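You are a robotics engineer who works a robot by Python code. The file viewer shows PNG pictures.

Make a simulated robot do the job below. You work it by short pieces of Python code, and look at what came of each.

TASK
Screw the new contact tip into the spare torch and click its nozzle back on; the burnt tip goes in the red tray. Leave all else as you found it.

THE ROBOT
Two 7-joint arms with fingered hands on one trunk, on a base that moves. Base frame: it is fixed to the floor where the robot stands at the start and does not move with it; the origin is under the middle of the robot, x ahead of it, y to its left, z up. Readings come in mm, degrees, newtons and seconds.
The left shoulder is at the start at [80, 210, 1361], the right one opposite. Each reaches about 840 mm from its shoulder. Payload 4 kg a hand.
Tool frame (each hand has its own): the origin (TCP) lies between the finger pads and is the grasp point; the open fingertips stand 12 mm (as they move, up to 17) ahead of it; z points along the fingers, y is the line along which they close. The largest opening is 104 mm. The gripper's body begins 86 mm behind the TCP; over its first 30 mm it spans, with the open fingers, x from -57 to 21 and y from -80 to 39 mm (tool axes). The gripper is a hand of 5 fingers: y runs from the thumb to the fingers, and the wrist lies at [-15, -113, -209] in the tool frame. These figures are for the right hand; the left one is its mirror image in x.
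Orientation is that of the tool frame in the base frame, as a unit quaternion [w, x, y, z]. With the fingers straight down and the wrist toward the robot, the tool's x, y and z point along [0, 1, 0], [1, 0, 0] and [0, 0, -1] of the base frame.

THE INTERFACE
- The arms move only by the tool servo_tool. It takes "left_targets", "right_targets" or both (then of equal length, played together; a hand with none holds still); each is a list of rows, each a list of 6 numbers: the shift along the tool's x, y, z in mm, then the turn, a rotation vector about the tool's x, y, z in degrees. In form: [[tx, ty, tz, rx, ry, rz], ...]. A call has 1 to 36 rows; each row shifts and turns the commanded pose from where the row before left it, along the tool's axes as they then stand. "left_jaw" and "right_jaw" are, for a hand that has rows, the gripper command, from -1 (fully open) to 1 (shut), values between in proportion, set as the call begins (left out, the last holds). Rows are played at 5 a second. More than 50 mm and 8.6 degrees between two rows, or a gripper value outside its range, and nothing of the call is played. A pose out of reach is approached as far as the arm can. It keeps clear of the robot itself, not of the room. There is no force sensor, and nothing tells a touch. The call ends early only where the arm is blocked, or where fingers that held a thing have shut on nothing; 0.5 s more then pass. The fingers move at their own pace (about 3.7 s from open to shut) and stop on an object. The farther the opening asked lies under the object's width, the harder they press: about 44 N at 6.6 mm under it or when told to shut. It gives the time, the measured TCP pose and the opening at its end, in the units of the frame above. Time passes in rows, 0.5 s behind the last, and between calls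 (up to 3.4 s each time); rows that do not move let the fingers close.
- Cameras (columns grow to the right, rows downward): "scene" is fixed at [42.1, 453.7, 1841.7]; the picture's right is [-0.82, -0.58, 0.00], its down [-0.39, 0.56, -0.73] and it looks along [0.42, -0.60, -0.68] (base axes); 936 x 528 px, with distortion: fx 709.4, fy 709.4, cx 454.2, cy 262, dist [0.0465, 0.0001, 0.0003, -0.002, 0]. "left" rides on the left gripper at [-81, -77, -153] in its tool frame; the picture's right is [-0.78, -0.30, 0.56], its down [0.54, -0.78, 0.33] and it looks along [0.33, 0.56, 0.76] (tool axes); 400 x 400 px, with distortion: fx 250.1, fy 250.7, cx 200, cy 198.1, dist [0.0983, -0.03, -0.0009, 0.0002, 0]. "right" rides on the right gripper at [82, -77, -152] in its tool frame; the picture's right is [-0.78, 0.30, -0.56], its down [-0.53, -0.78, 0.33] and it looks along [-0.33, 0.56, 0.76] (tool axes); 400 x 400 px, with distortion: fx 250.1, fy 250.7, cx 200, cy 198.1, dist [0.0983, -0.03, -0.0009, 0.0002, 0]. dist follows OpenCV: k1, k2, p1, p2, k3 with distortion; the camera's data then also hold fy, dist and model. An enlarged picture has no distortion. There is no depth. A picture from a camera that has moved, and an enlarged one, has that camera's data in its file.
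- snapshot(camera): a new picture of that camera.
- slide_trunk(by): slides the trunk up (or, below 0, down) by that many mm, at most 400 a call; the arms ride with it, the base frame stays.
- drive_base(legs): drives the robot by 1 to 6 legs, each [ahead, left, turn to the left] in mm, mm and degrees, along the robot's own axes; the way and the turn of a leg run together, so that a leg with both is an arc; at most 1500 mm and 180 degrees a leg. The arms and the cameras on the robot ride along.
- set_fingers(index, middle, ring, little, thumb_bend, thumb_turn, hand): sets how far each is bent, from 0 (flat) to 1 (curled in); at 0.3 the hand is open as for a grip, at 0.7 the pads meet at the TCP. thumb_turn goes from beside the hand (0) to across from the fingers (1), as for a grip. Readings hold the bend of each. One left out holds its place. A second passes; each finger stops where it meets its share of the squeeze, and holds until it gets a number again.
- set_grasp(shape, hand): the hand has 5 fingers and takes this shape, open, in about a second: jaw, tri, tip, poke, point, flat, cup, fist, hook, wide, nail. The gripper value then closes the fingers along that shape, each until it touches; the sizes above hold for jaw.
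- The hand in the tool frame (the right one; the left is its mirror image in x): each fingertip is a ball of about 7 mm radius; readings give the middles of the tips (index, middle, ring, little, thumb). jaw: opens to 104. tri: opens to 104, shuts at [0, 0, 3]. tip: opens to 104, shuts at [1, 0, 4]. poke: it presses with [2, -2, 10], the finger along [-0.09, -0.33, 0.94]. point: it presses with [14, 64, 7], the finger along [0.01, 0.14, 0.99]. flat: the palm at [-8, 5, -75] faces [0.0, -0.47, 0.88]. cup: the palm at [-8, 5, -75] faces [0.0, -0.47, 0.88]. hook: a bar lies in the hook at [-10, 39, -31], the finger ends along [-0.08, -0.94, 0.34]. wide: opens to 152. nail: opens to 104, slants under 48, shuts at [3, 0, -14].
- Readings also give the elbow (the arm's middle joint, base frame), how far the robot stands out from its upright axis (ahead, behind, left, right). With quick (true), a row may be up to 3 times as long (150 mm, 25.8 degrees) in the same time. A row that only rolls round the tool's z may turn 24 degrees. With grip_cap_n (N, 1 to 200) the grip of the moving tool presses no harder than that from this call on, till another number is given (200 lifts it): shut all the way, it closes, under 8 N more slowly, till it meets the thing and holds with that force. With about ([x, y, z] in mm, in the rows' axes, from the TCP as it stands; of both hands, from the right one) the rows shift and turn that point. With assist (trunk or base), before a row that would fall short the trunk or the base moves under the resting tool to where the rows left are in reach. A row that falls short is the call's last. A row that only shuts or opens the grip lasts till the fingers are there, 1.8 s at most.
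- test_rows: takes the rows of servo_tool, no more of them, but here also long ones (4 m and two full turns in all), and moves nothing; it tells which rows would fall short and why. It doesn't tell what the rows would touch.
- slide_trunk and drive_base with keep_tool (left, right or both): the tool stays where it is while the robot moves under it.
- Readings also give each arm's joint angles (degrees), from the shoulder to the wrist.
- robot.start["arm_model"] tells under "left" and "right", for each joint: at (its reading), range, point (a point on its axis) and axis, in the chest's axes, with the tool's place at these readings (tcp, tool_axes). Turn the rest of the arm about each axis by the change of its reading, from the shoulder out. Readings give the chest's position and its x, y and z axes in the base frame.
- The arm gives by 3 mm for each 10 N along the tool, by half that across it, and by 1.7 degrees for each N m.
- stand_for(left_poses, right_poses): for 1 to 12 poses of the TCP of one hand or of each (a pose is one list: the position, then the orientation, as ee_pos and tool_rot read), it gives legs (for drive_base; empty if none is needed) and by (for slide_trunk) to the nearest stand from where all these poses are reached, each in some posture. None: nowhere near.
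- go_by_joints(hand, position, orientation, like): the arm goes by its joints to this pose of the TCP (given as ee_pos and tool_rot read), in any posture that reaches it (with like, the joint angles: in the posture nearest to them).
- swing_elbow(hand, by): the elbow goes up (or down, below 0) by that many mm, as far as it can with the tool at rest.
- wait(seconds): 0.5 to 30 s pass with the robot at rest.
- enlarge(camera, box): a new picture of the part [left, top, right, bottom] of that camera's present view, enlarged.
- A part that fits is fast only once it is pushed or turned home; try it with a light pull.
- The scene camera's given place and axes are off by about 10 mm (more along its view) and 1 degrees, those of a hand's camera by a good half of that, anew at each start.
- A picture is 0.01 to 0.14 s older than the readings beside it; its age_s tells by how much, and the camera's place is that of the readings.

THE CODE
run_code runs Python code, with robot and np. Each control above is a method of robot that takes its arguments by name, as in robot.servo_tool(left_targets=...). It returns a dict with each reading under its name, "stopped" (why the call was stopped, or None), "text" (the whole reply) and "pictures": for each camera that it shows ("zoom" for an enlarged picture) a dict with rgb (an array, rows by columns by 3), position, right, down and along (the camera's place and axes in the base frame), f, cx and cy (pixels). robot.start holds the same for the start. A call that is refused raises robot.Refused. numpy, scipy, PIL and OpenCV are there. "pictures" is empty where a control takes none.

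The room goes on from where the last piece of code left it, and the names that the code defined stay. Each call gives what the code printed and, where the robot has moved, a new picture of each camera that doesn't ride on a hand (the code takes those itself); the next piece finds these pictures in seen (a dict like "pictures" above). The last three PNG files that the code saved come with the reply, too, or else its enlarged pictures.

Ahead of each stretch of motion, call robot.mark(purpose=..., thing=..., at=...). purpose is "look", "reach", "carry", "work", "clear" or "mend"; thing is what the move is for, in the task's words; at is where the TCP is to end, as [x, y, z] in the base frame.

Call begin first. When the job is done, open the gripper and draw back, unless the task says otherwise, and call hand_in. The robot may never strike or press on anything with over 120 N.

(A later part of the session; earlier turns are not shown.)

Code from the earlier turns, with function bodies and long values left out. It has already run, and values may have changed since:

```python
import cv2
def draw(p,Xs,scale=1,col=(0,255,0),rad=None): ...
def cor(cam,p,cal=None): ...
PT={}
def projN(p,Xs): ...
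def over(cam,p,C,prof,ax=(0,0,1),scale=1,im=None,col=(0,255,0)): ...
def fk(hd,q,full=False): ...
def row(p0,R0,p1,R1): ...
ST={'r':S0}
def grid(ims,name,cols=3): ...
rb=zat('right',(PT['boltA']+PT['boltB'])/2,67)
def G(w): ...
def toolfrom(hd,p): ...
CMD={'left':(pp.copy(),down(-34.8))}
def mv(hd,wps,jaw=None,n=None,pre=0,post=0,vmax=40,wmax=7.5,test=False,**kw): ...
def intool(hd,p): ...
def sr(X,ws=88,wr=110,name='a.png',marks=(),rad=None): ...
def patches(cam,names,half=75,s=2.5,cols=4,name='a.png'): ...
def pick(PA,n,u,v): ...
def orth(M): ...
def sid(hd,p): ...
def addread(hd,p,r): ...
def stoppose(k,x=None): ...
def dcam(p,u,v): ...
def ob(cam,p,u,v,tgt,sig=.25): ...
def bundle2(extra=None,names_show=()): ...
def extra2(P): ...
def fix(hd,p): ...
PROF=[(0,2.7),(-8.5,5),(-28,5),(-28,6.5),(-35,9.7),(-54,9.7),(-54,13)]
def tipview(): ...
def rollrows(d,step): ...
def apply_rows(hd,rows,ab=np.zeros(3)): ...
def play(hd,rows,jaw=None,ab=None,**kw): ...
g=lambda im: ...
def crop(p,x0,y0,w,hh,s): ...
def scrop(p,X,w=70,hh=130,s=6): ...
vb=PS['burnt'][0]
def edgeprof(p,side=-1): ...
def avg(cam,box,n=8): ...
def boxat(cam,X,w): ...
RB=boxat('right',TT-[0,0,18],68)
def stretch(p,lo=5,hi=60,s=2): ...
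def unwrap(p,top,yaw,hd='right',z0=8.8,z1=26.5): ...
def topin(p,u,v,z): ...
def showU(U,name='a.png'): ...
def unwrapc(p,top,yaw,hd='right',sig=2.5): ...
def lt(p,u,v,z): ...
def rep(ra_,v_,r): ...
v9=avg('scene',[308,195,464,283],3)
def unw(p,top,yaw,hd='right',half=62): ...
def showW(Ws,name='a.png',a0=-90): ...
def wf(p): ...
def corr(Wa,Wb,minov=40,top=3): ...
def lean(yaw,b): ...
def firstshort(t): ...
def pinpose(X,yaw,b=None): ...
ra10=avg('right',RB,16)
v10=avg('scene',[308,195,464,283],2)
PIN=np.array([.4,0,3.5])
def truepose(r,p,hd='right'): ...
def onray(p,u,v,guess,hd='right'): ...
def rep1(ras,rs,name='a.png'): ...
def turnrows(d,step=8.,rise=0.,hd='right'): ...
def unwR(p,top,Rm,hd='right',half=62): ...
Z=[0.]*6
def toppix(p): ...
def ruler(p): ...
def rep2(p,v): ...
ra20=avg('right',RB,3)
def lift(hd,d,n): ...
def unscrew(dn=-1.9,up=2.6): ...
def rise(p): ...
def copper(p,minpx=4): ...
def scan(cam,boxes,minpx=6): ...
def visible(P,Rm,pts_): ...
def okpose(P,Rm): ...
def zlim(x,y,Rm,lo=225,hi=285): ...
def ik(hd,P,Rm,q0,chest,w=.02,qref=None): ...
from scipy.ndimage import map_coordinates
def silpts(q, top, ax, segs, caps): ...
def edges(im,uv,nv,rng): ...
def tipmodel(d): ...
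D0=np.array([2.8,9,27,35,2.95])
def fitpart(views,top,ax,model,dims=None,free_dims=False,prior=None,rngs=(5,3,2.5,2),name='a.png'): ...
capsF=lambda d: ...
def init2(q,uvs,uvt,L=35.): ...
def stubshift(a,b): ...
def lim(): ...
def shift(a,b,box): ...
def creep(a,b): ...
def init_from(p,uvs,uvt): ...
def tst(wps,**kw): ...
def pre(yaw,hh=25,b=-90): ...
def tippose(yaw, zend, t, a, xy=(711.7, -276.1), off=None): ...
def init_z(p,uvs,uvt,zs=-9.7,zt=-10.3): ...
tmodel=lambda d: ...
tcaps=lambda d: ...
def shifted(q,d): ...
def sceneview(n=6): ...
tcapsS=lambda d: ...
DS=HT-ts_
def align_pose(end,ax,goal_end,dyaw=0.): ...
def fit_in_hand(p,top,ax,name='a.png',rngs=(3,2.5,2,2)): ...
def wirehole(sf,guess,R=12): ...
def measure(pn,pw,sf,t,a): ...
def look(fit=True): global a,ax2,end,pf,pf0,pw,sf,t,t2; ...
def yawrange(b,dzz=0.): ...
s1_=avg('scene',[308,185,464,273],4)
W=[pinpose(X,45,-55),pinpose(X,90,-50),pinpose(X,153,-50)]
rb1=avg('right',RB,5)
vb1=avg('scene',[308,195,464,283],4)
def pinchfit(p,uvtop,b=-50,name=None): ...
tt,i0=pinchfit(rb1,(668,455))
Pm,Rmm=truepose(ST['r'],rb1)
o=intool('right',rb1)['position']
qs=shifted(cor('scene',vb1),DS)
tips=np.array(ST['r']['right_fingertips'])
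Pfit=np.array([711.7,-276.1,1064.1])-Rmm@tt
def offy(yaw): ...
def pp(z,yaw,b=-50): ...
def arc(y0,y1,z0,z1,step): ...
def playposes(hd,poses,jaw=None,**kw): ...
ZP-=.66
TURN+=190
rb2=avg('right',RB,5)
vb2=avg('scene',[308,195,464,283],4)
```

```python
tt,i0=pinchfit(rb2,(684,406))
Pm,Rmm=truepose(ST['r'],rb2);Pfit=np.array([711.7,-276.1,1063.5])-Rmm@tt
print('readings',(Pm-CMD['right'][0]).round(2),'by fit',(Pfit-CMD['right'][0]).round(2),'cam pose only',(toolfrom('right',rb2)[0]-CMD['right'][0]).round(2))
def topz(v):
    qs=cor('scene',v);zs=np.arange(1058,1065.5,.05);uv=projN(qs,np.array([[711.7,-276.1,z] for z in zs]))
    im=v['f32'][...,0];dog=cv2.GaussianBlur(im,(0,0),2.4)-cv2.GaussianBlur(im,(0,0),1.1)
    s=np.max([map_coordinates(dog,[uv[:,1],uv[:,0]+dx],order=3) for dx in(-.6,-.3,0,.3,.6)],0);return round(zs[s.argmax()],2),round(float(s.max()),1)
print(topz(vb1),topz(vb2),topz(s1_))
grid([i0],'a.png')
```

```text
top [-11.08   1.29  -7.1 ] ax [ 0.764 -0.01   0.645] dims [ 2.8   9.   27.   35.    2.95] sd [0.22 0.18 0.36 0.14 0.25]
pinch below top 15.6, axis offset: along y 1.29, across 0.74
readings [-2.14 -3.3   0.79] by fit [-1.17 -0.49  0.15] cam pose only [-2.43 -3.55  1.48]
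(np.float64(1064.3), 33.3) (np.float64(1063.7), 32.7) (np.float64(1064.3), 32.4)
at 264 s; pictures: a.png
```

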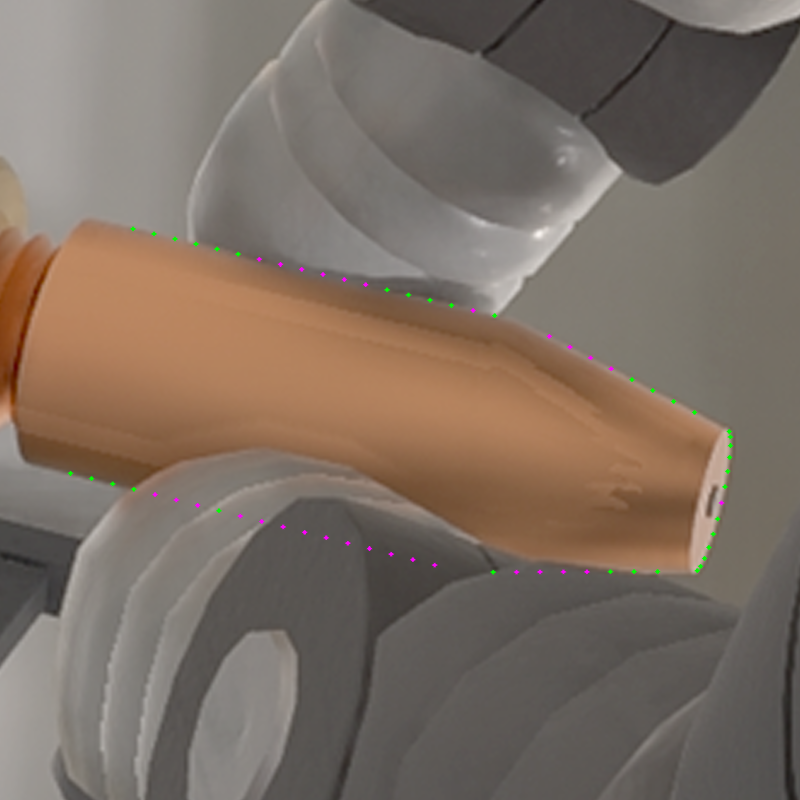

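```python
def offy(yaw): return np.array([np.interp(yaw,[-40,28,118,150],v) for v in ([-.9,-.6,-1.3,-1.4],[-1.0,-.7,-1.0,-1.1],[0.,-.2,-.2,0.])])
def back(y0=-40,y1=150):
    return playposes('right',[None]+arc(y0,y1,ZP,ZP,13),jaw=G(22),quick=True)
def stroke(y0=150,y1=-40,**kw):
    global ZP,TURN
    d=(y0-y1)/360*1.25
    r=playposes('right',[None]+arc(y0,y1,ZP,ZP-d,8.3),jaw=1,**kw);ZP-=d;TURN+=y0-y1;return r
def chk():
    global rb,vb
    rb=avg('right',RB,5);vb=avg('scene',[308,195,464,283],5);z=topz(vb);print('TOP',z,'turn',TURN);return z[0]
ims=[]
for k in range(2):
    r=back();z=chk();ims.append(ruler(rb))
    if r['stopped'] or abs(z-(ZP+16.3))>.4: break
    r=stroke(grip_cap_n=15)
    if r['stopped']: break
chk();grid(ims,'b.png');rep2(rb,vb)
```

```text
t 269.1 stopped None base [151.0, -76.8, -0.2] chest [154.5, -76.2, 1259.7]
  right [ 710.2 -277.7 1049. ] yaw 150.1 z-axis [ 0.3828  0.6654 -0.6409] w 22.5 q [32.8, 63.2, -34.4, 47.2, 93.2, -115.7, -152.8]
    tips [[0.2, 18.2, 4.8], [-8.8, -3.2, -46.5], [-25.1, -7.4, -54.8], [-36.5, -7.9, -62.6], [1.2, -18.3, 2.8]] [0.61, 0.93, 0.95, 0.96, 0.61, 1.0]
    cmd [ 711.9 -277.1 1049.9] meas-cmd [-1.7 -0.6 -0.9]
TOP (np.float64(1063.7), 33.2) turn 330
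t 275.6 stopped None base [151.0, -76.8, -0.2] chest [158.0, -75.9, 1261.6]
  right [ 713.4 -275.2 1048.5] yaw -40.5 z-axis [-0.4932 -0.5825 -0.6461] w 2.1 q [-19.9, 59.2, -5.8, 48.3, -58.1, -115.6, 21.9]
    tips [[0.4, 7.9, 4.6], [-8.4, -1.8, -58.9], [-25.5, -4.1, -66.0], [-37.2, -6.3, -70.8], [0.0, -11.2, 3.6]] [0.66, 1.0, 1.0, 1.0, 0.67, 1.0]
    cmd [ 714.2 -273.2 1049.2] meas-cmd [-0.8 -2.  -0.7]
t 280.3 stopped None base [151.0, -76.8, -0.2] chest [154.9, -76.2, 1261.5]
  right [ 710.6 -278.1 1050.2] yaw 150.1 z-axis [ 0.385   0.6651 -0.6398] w 22.6 q [33.0, 63.0, -34.3, 47.7, 93.1, -115.7, -152.6]
    tips [[0.1, 18.3, 5.0], [-7.9, -2.4, -46.7], [-25.1, -7.1, -55.4], [-36.2, -9.0, -62.0], [0.0, -19.2, 2.7]] [0.6, 0.93, 0.95, 0.96, 0.6, 1.0]
    cmd [ 711.9 -277.1 1049.2] meas-cmd [-1.3 -1.   1. ]
TOP (np.float64(1063.05), 33.9) turn 520
t 286.6 stopped None base [151.0, -76.8, -0.2] chest [154.5, -75.7, 1261.5]
  right [ 712.7 -276.9 1050. ] yaw -40.2 z-axis [-0.4924 -0.5843 -0.6451] w 2.1 q [-19.7, 59.2, -6.2, 48.0, -57.7, -115.4, 21.8]
    tips [[1.8, 7.5, 4.8], [-7.8, -2.3, -58.2], [-24.9, -4.8, -65.6], [-36.8, -6.1, -70.1], [0.5, -11.0, 3.5]] [0.67, 1.0, 1.0, 1.0, 0.68, 1.0]
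    cmd [ 714.2 -273.2 1048.6] meas-cmd [-1.5 -3.7  1.4]
TOP (np.float64(1062.4), 32.2) turn 710
(array([182.51112113, 304.48226631]), np.int32(6654))
at 287 s; pictures: scene, b.png, a.png
```

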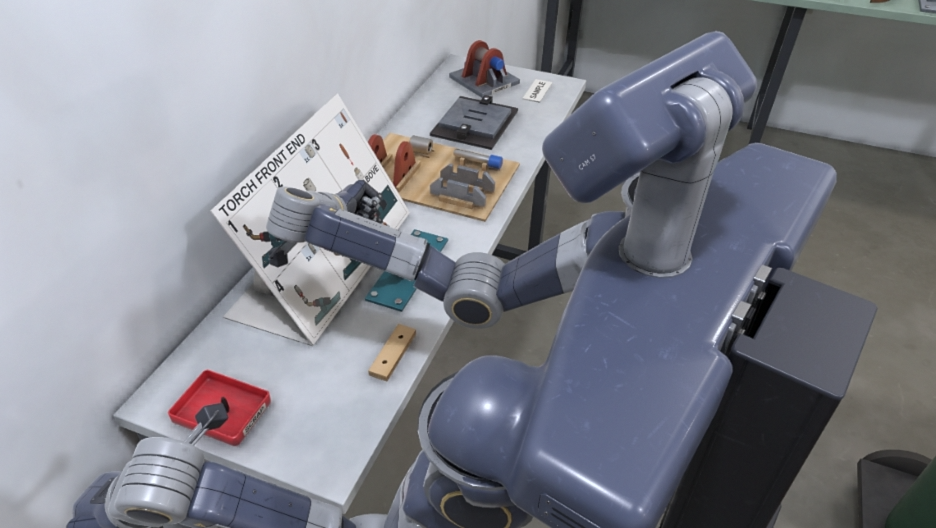

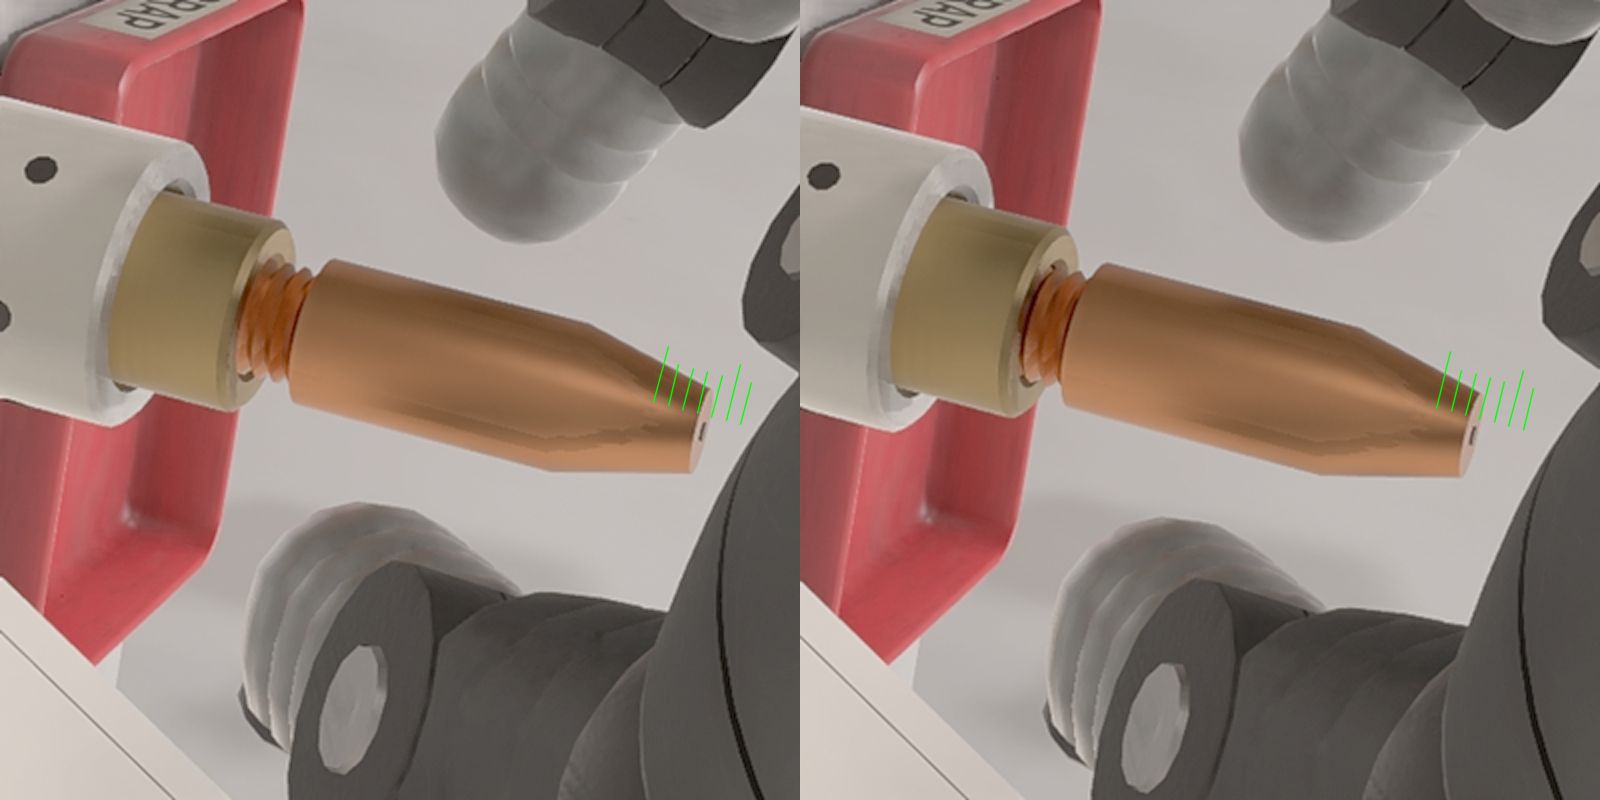

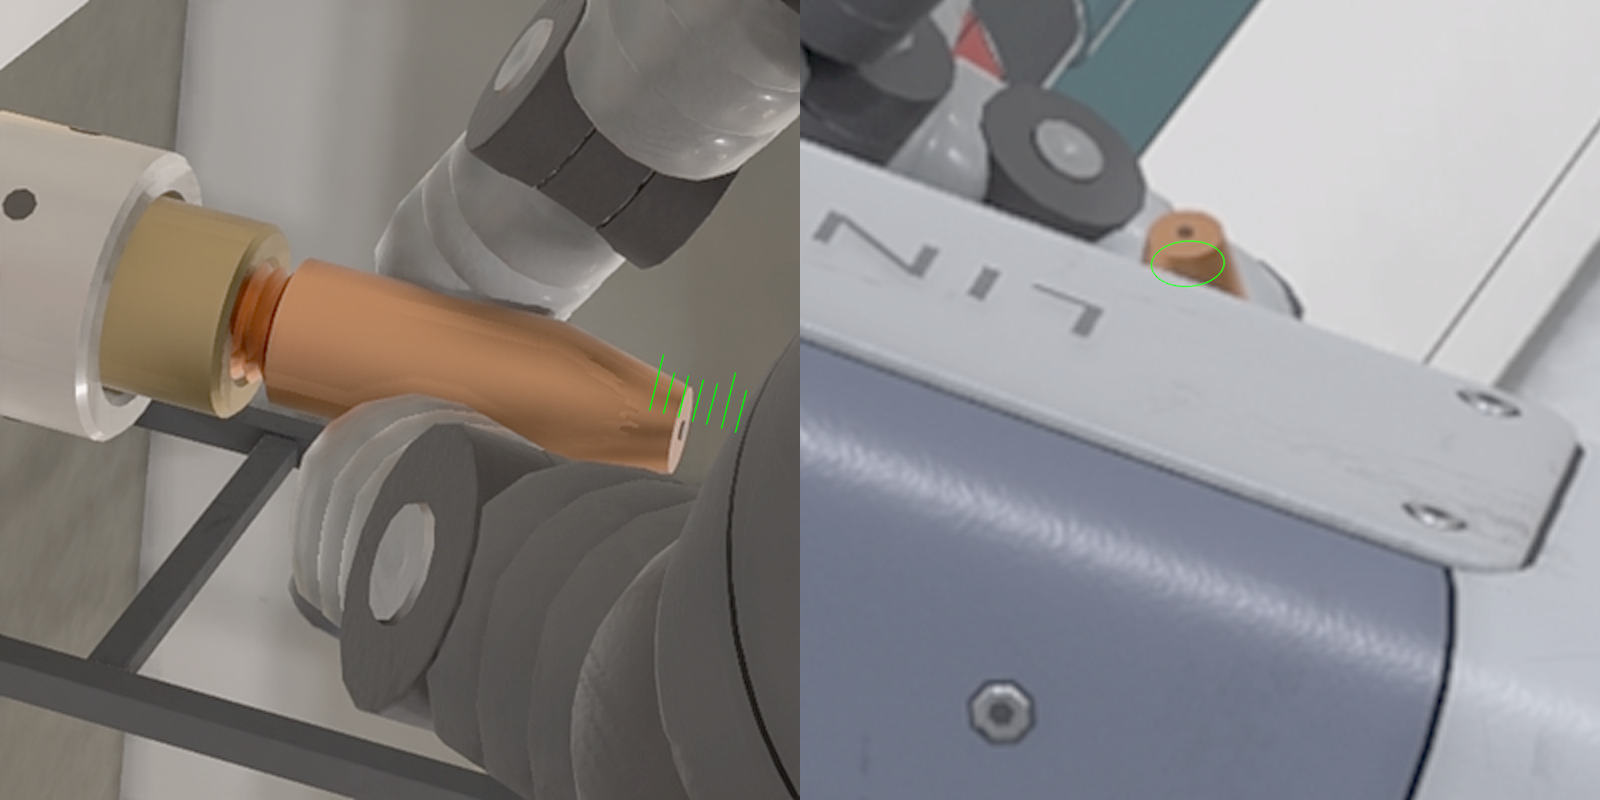

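```python
ims=[]
for k in range(4):
    r=back();z=chk();ims.append(ruler(rb))
    if k==3 or r['stopped'] or abs(z-(ZP+16.35))>.4: break
    r=stroke()
    if r['stopped']: break
grid(ims[-3:-1],'b.png');rep2(rb,vb)
```

```text
t 291.2 stopped None base [151.0, -76.7, -0.2] chest [155.2, -77.6, 1260.3]
  right [ 711.5 -278.6 1050.2] yaw 150.0 z-axis [ 0.3846  0.664  -0.6412] w 22.2 q [32.7, 63.3, -34.2, 47.2, 93.0, -115.8, -152.6]
    tips [[0.4, 18.0, 3.9], [-9.8, -3.9, -47.3], [-24.8, -7.1, -56.3], [-36.1, -7.4, -62.6], [-0.6, -19.9, 2.8]] [0.61, 0.93, 0.95, 0.96, 0.61, 1.0]
    cmd [ 711.9 -277.1 1048.6] meas-cmd [-0.4 -1.5  1.6]
TOP (np.float64(1062.35), 32.0) turn 710
t 297.4 stopped None base [150.9, -76.7, -0.2] chest [154.9, -77.1, 1260.8]
  right [ 713.1 -275.9 1047.7] yaw -40.3 z-axis [-0.4942 -0.5854 -0.6427] w 3.4 q [-19.3, 59.3, -7.3, 47.8, -56.9, -115.8, 22.3]
    tips [[1.0, 7.6, 3.9], [-8.4, -4.0, -57.5], [-25.0, -5.2, -65.4], [-37.8, -5.0, -69.8], [0.3, -10.7, 3.2]] [0.68, 1.0, 1.0, 1.0, 0.67, 1.0]
    cmd [ 714.2 -273.2 1047.9] meas-cmd [-1.1 -2.7 -0.2]
t 302.1 stopped None base [151.0, -76.8, -0.2] chest [155.6, -77.1, 1261.1]
  right [ 710.5 -278.5 1048.8] yaw 149.8 z-axis [ 0.3865  0.6648 -0.6393] w 24.1 q [33.0, 63.3, -34.8, 47.2, 93.7, -115.3, -152.5]
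    tips [[-0.4, 17.9, 4.3], [-9.3, -3.7, -48.3], [-26.3, -7.1, -56.6], [-35.2, -7.4, -61.8], [-0.2, -19.3, 2.9]] [0.61, 0.93, 0.95, 0.96, 0.61, 1.0]
    cmd [ 711.9 -277.1 1047.9] meas-cmd [-1.4 -1.4  0.9]
TOP (np.float64(1061.75), 31.5) turn 900
t 308.6 stopped None base [151.0, -76.8, -0.2] chest [155.1, -75.8, 1260.9]
  right [ 713.4 -275.4 1049.4] yaw -40.6 z-axis [-0.4967 -0.5862 -0.64  ] w 4.9 q [-19.4, 59.6, -7.4, 47.1, -56.9, -115.9, 22.6]
    tips [[2.2, 9.3, 4.0], [-7.5, -3.1, -57.3], [-25.1, -3.6, -65.4], [-36.4, -5.8, -69.4], [-0.2, -9.3, 3.2]] [0.68, 1.0, 1.0, 1.0, 0.67, 1.0]
    cmd [ 714.2 -273.2 1047.3] meas-cmd [-0.8 -2.2  2.1]
t 313.3 stopped None base [151.0, -76.7, -0.2] chest [155.1, -77.2, 1261.1]
  right [ 710.8 -278.1 1050.1] yaw 149.8 z-axis [ 0.3857  0.6626 -0.642 ] w 22.5 q [32.3, 63.0, -33.2, 47.0, 92.1, -115.9, -152.6]
    tips [[0.6, 18.4, 3.6], [-8.5, -4.0, -47.2], [-25.1, -7.1, -55.1], [-35.7, -9.2, -62.3], [0.0, -18.7, 3.4]] [0.61, 0.93, 0.95, 0.96, 0.61, 1.0]
    cmd [ 711.9 -277.1 1047.3] meas-cmd [-1.1 -1.   2.8]
TOP (np.float64(1061.05), 33.4) turn 1090
t 319.5 stopped None base [150.9, -76.8, -0.2] chest [153.4, -75.4, 1259.4]
  right [ 711.4 -276.3 1049.9] yaw -40.7 z-axis [-0.5013 -0.5828 -0.6395] w 3.1 q [-19.3, 59.7, -6.9, 47.0, -57.2, -115.9, 22.2]
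    tips [[4.2, 7.0, 4.1], [-8.0, -3.6, -59.1], [-24.5, -4.3, -64.0], [-37.2, -5.7, -70.5], [2.1, -10.4, 2.7]] [0.68, 1.0, 1.0, 1.0, 0.68, 1.0]
    cmd [ 714.2 -273.2 1046.6] meas-cmd [-2.8 -3.1  3.3]
t 324.1 stopped None base [151.0, -76.7, -0.2] chest [154.6, -76.3, 1260.5]
  right [ 712.5 -277.7 1048.3] yaw 149.9 z-axis [ 0.3855  0.6632 -0.6415] w 22.4 q [32.3, 63.0, -33.3, 46.9, 92.1, -115.8, -152.7]
    tips [[0.0, 17.8, 4.6], [-7.9, -4.5, -47.1], [-25.0, -7.1, -55.0], [-36.9, -8.2, -61.9], [-0.3, -19.6, 3.0]] [0.61, 0.93, 0.95, 0.96, 0.62, 1.0]
    cmd [ 711.9 -277.1 1046.6] meas-cmd [ 0.6 -0.6  1.7]
TOP (np.float64(1060.4), 33.1) turn 1280
(array([210.19897959, 286.30580357]), np.int32(6272))
at 324 s; pictures: scene, b.png, a.png
```

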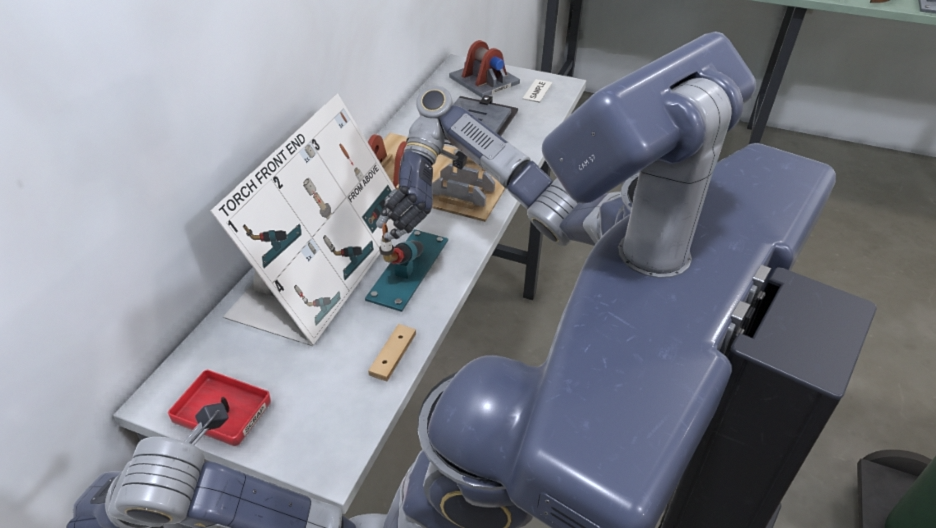

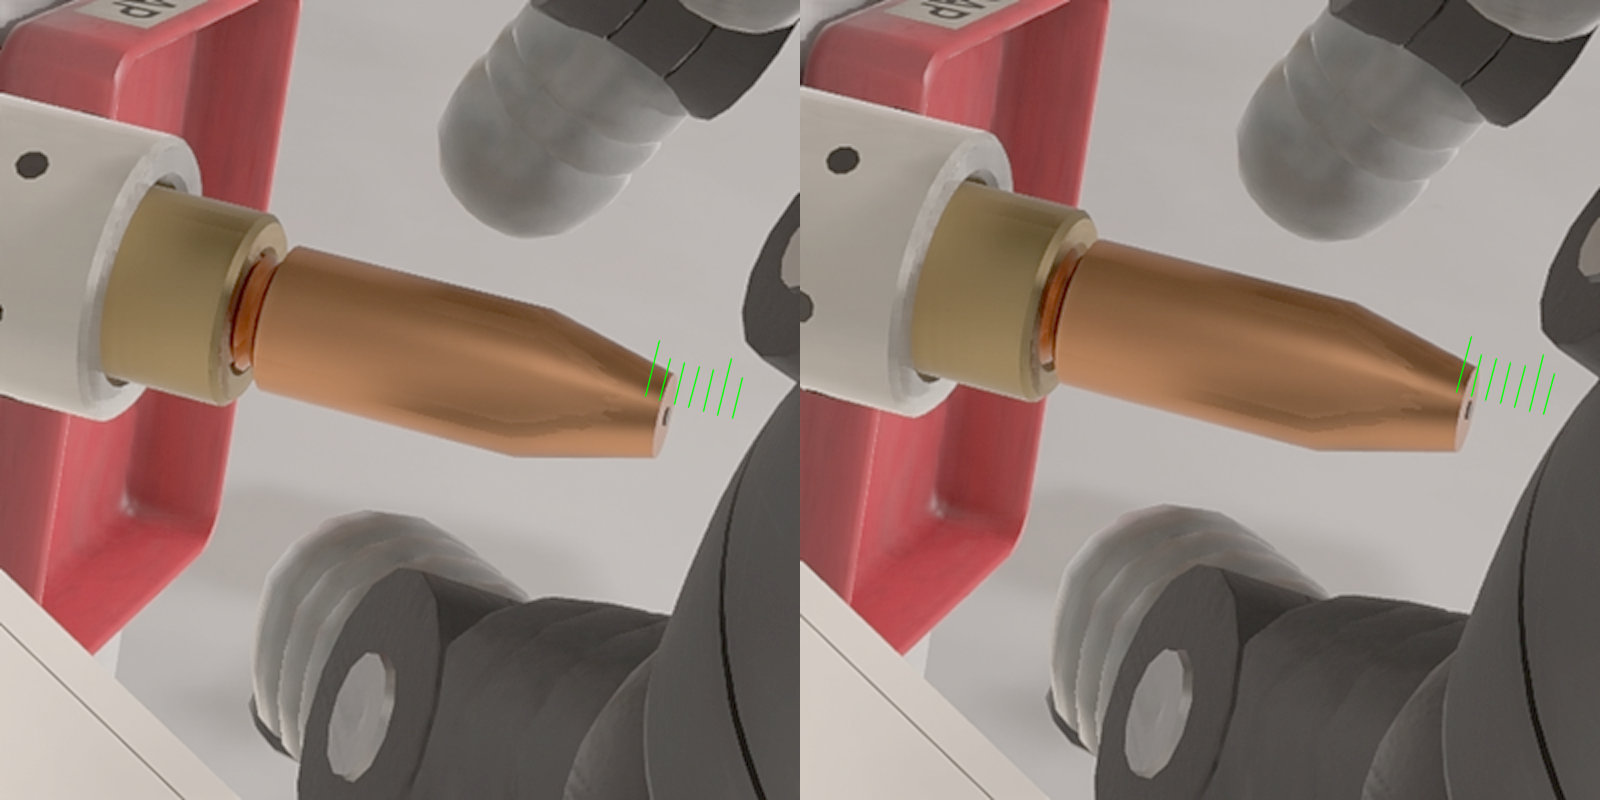

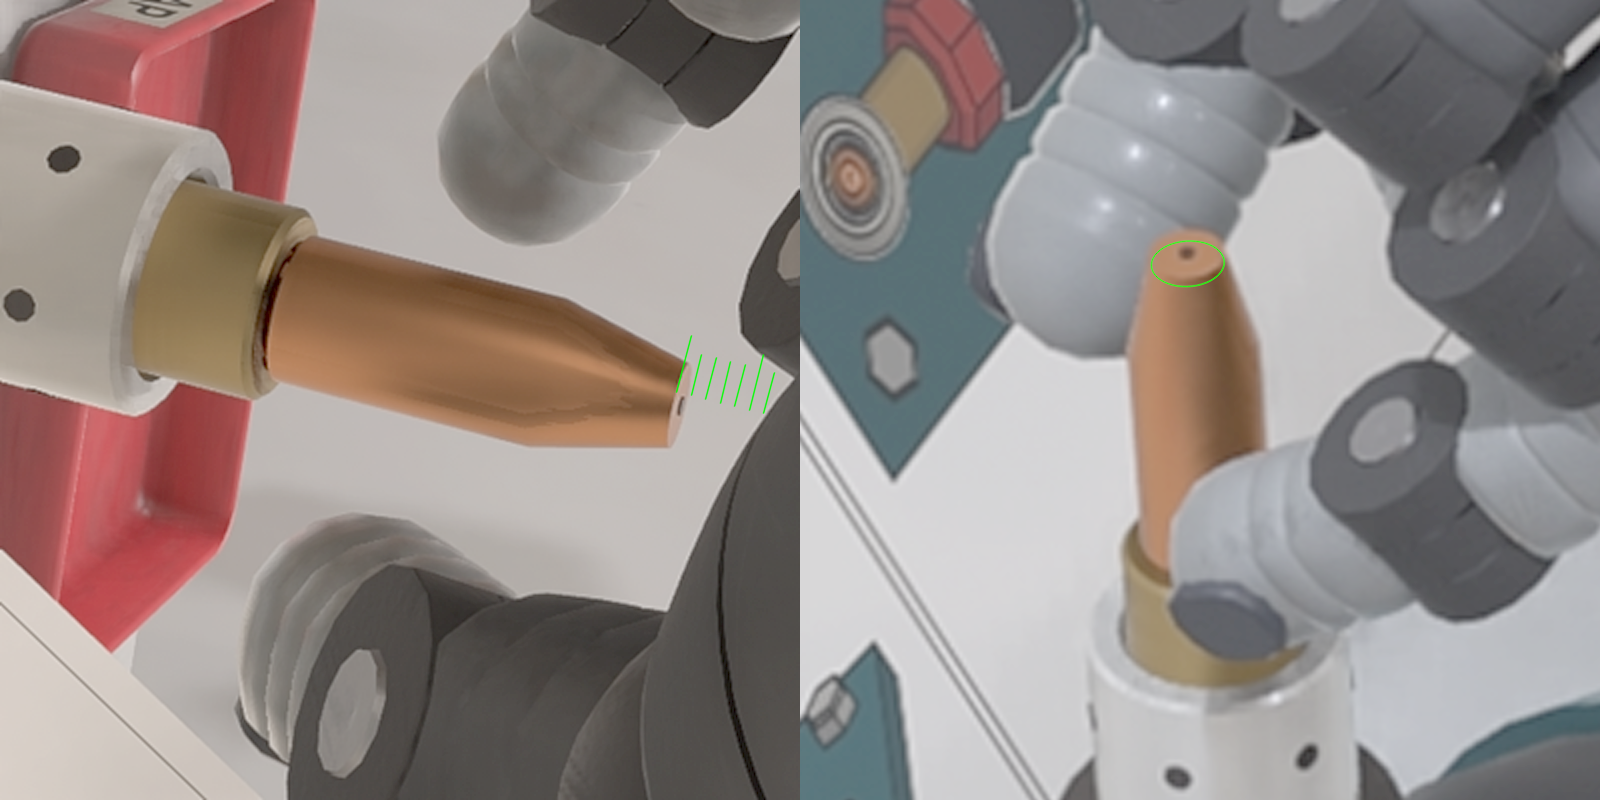

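```python
tt,i0=pinchfit(rb,(680,405))
Pm,Rmm=truepose(ST['r'],rb);Pfit=np.array([711.7,-276.1,1060.2])-Rmm@tt
print('readings',(Pm-CMD['right'][0]).round(2),'by fit',(Pfit-CMD['right'][0]).round(2))
qs=shifted(cor('scene',vb),DS);tips=np.array(ST['r']['right_fingertips'])
grid([i0,g(draw(qs,[Pfit+Rmm@tips[0],Pfit+Rmm@tips[4]],4,rad=7)[440:1240,1450:2250])],'a.png')
grid([g(over('scene',v10,PT['burnt'],PROF[:1],scale=4)[440:1240,1450:2250]),g(over('scene',v9,PT['burnt'],PROF[:1],scale=4)[440:1240,1450:2250])],'b.png')
```

```text
top [-11.49   1.74  -5.84] ax [ 0.765 -0.001  0.644] dims [ 2.8   9.   27.   35.    2.95] sd [0.13 0.1  0.2  0.13 0.25]
pinch below top 15.1, axis offset: along y 1.74, across -0.49
readings [ 0.04 -1.55  0.7 ] by fit [-0.15 -2.39  1.04]
at 324 s; pictures: a.png, b.png
```

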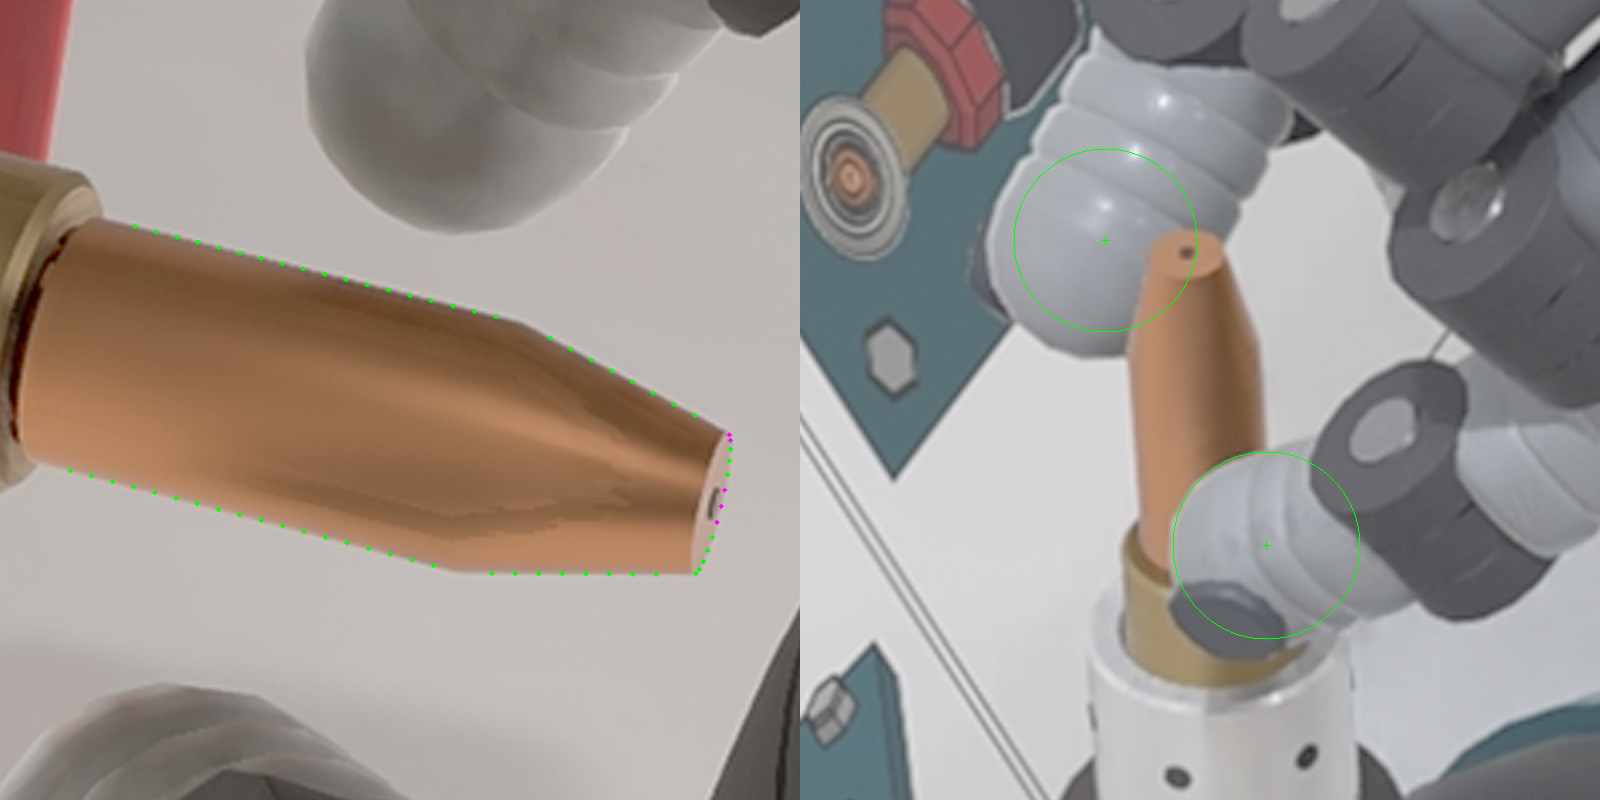

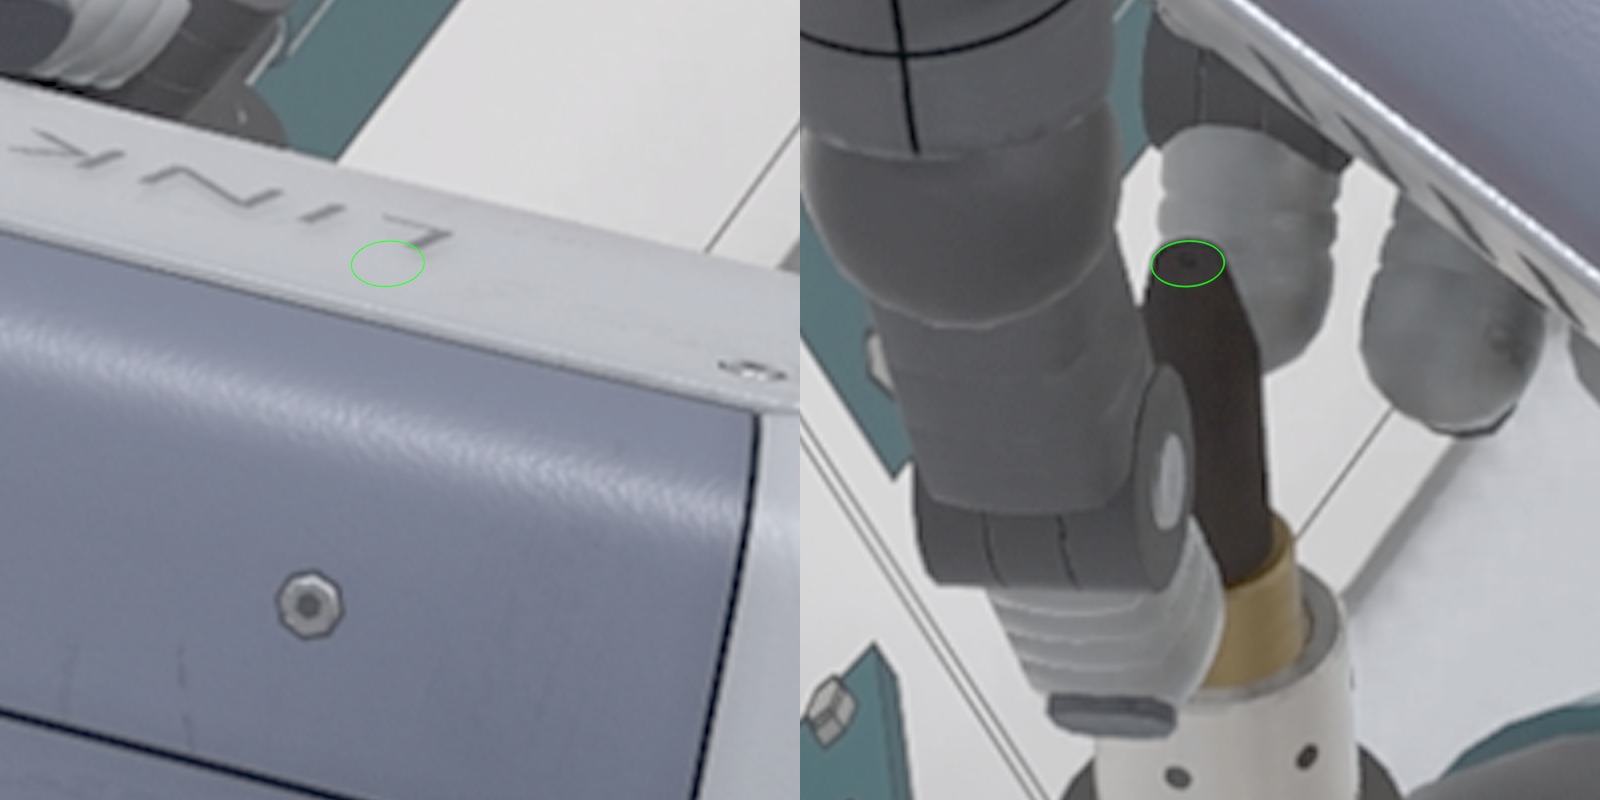

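```python
DR=np.array([1.0,-.6,.8])
def offy(yaw): return DR+np.array([np.interp(yaw,[-40,28,118,150],v) for v in ([-1.3,-.8,-1.3,-1.4],[-1.0,-.7,-1.0,-1.1],[0.,-.2,-.2,0.])])
rb_7=rb;vb_7=vb
r=playposes('right',[pp(ZP,149),None]+arc(149,-40,ZP,ZP-.6,8.0),jaw=1,grip_cap_n=28);ZP-=.6;TURN+=189
chk();rep2(rb,vb)
```

```text
t 329.9 stopped None base [150.9, -76.8, -0.2] chest [154.0, -76.5, 1261.7]
  right [ 711.6 -276.9 1045.9] yaw -40.8 z-axis [-0.4978 -0.5786 -0.6461] w 4.3 q [-19.4, 59.2, -6.8, 47.3, -56.8, -115.6, 22.9]
    tips [[0.9, 7.6, 4.1], [-8.9, -3.1, -58.9], [-24.7, -5.0, -65.3], [-37.9, -5.6, -71.1], [-1.4, -10.0, 1.1]] [0.69, 1.0, 1.0, 1.0, 0.68, 1.0]
    cmd [ 713.6 -272.6 1045.2] meas-cmd [-2.  -4.3  0.7]
TOP (np.float64(1059.85), 32.2) turn 1469
(array([223.20424319, 306.46485117]), np.int32(6316))
at 330 s; pictures: scene, a.png
```

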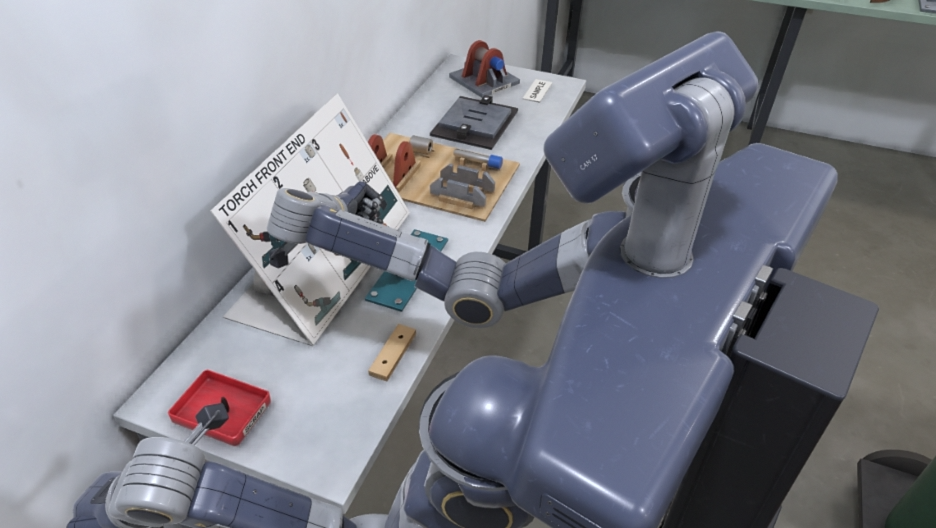

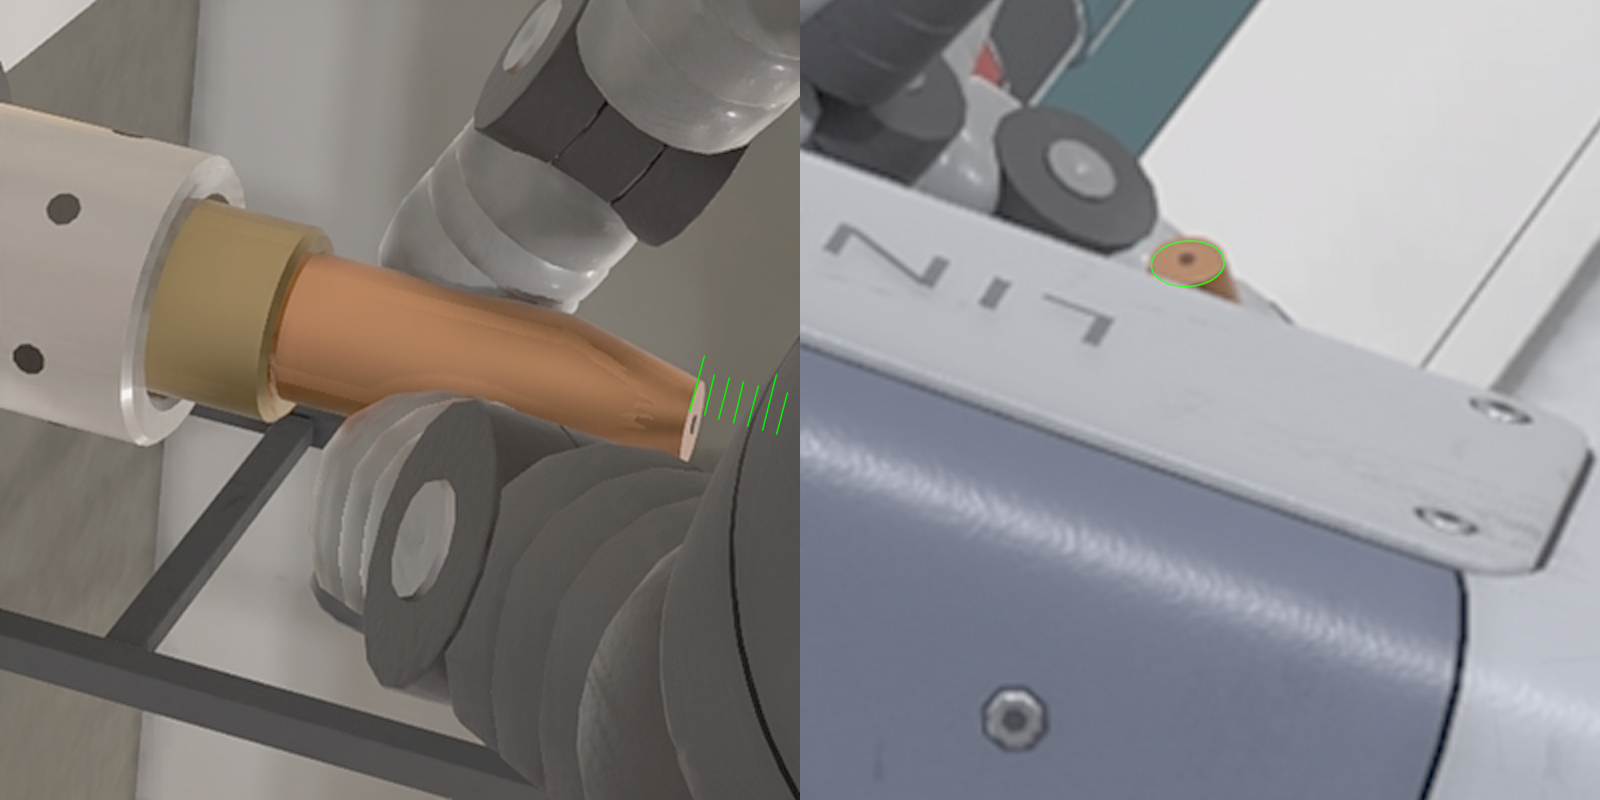

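```python
def topz2(v):
    qs=cor('scene',v);zs=np.arange(1058.6,1061.5,.01);uv=projN(qs,np.array([[711.7,-276.1,z] for z in zs]))
    im=v['f32'][...,0] if 'f32' in v else v['rgb'][...,0].astype(np.float32)
    dog=cv2.GaussianBlur(im,(0,0),2.0)-cv2.GaussianBlur(im,(0,0),1.1)
    s=np.max([map_coordinates(dog,[uv[:,1],uv[:,0]+dx],order=3) for dx in np.arange(-.8,.81,.1)],0);return round(float(zs[s.argmax()]),2),round(float(s.max()),1)
vb_8=avg('scene',[308,195,464,283],16);rb_8=avg('right',RB,10)
print('before',topz2(vb_7),'now',topz2(vb),topz2(vb_8),'burnt',topz2(v9))
cr=lambda p,x,y:g(cv2.resize(p['rgb'][y-55:y+55,x-55:x+55],(800,800),interpolation=cv2.INTER_CUBIC))
grid([cr(ra10,150,163),cr(rb_8,147,161)],'a.png')
```

```text
before (1060.4, 27.4) now (1059.83, 26.2) (1059.83, 26.1) burnt (1061.21, 10.1)
at 330 s; pictures: a.png
```

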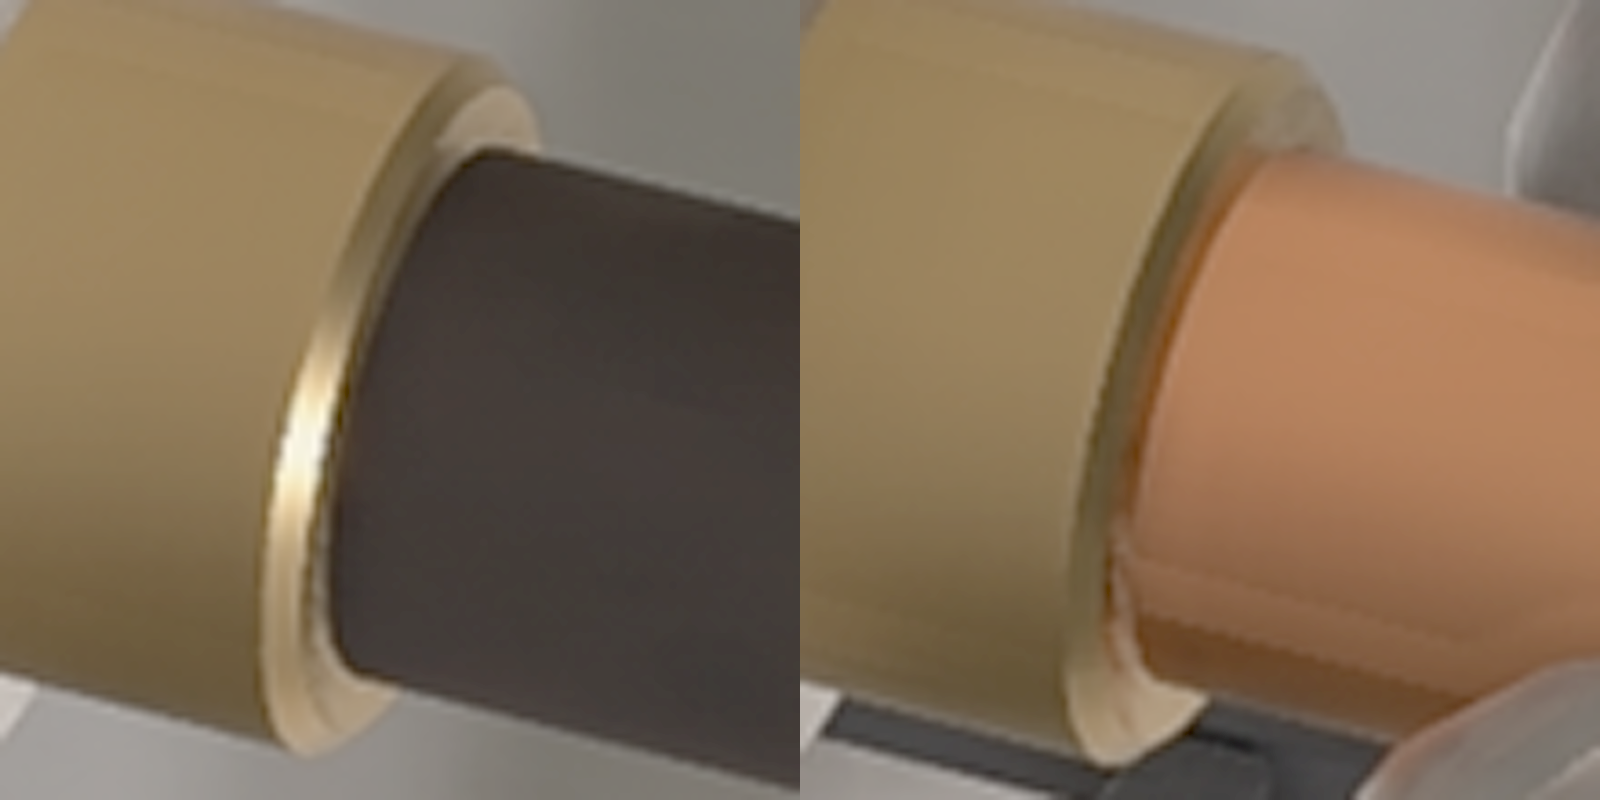

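```python
r=back(-40,125);chk();print(topz2(vb))
grid([g(draw(rb,[],2)),g(over('scene',vb,PT['burnt'],PROF[:1],scale=4)[440:1240,1450:2250])],'a.png')
vb_9=avg('scene',[308,195,464,283],16);print(topz2(vb_9));rb_9=rb
```

```text
t 334.2 stopped None base [151.0, -76.8, -0.2] chest [155.6, -77.1, 1261.5]
  right [ 711.9 -277.4 1047.7] yaw 124.5 z-axis [ 0.632   0.4339 -0.6421] w 22.5 q [26.3, 44.7, -7.1, 74.2, 70.7, -110.2, -131.6]
    tips [[-0.1, 18.1, 4.1], [-8.4, -4.0, -47.0], [-24.0, -6.8, -56.0], [-35.8, -8.7, -62.6], [0.1, -18.5, 3.1]] [0.61, 0.93, 0.95, 0.96, 0.62, 1.0]
    cmd [ 710.  -275.9 1045.4] meas-cmd [ 1.9 -1.5  2.3]
TOP (np.float64(1059.8), 34.5) turn 1469
(1059.81, 28.4)
(1059.81, 28.4)
at 334 s; pictures: scene, a.png
```

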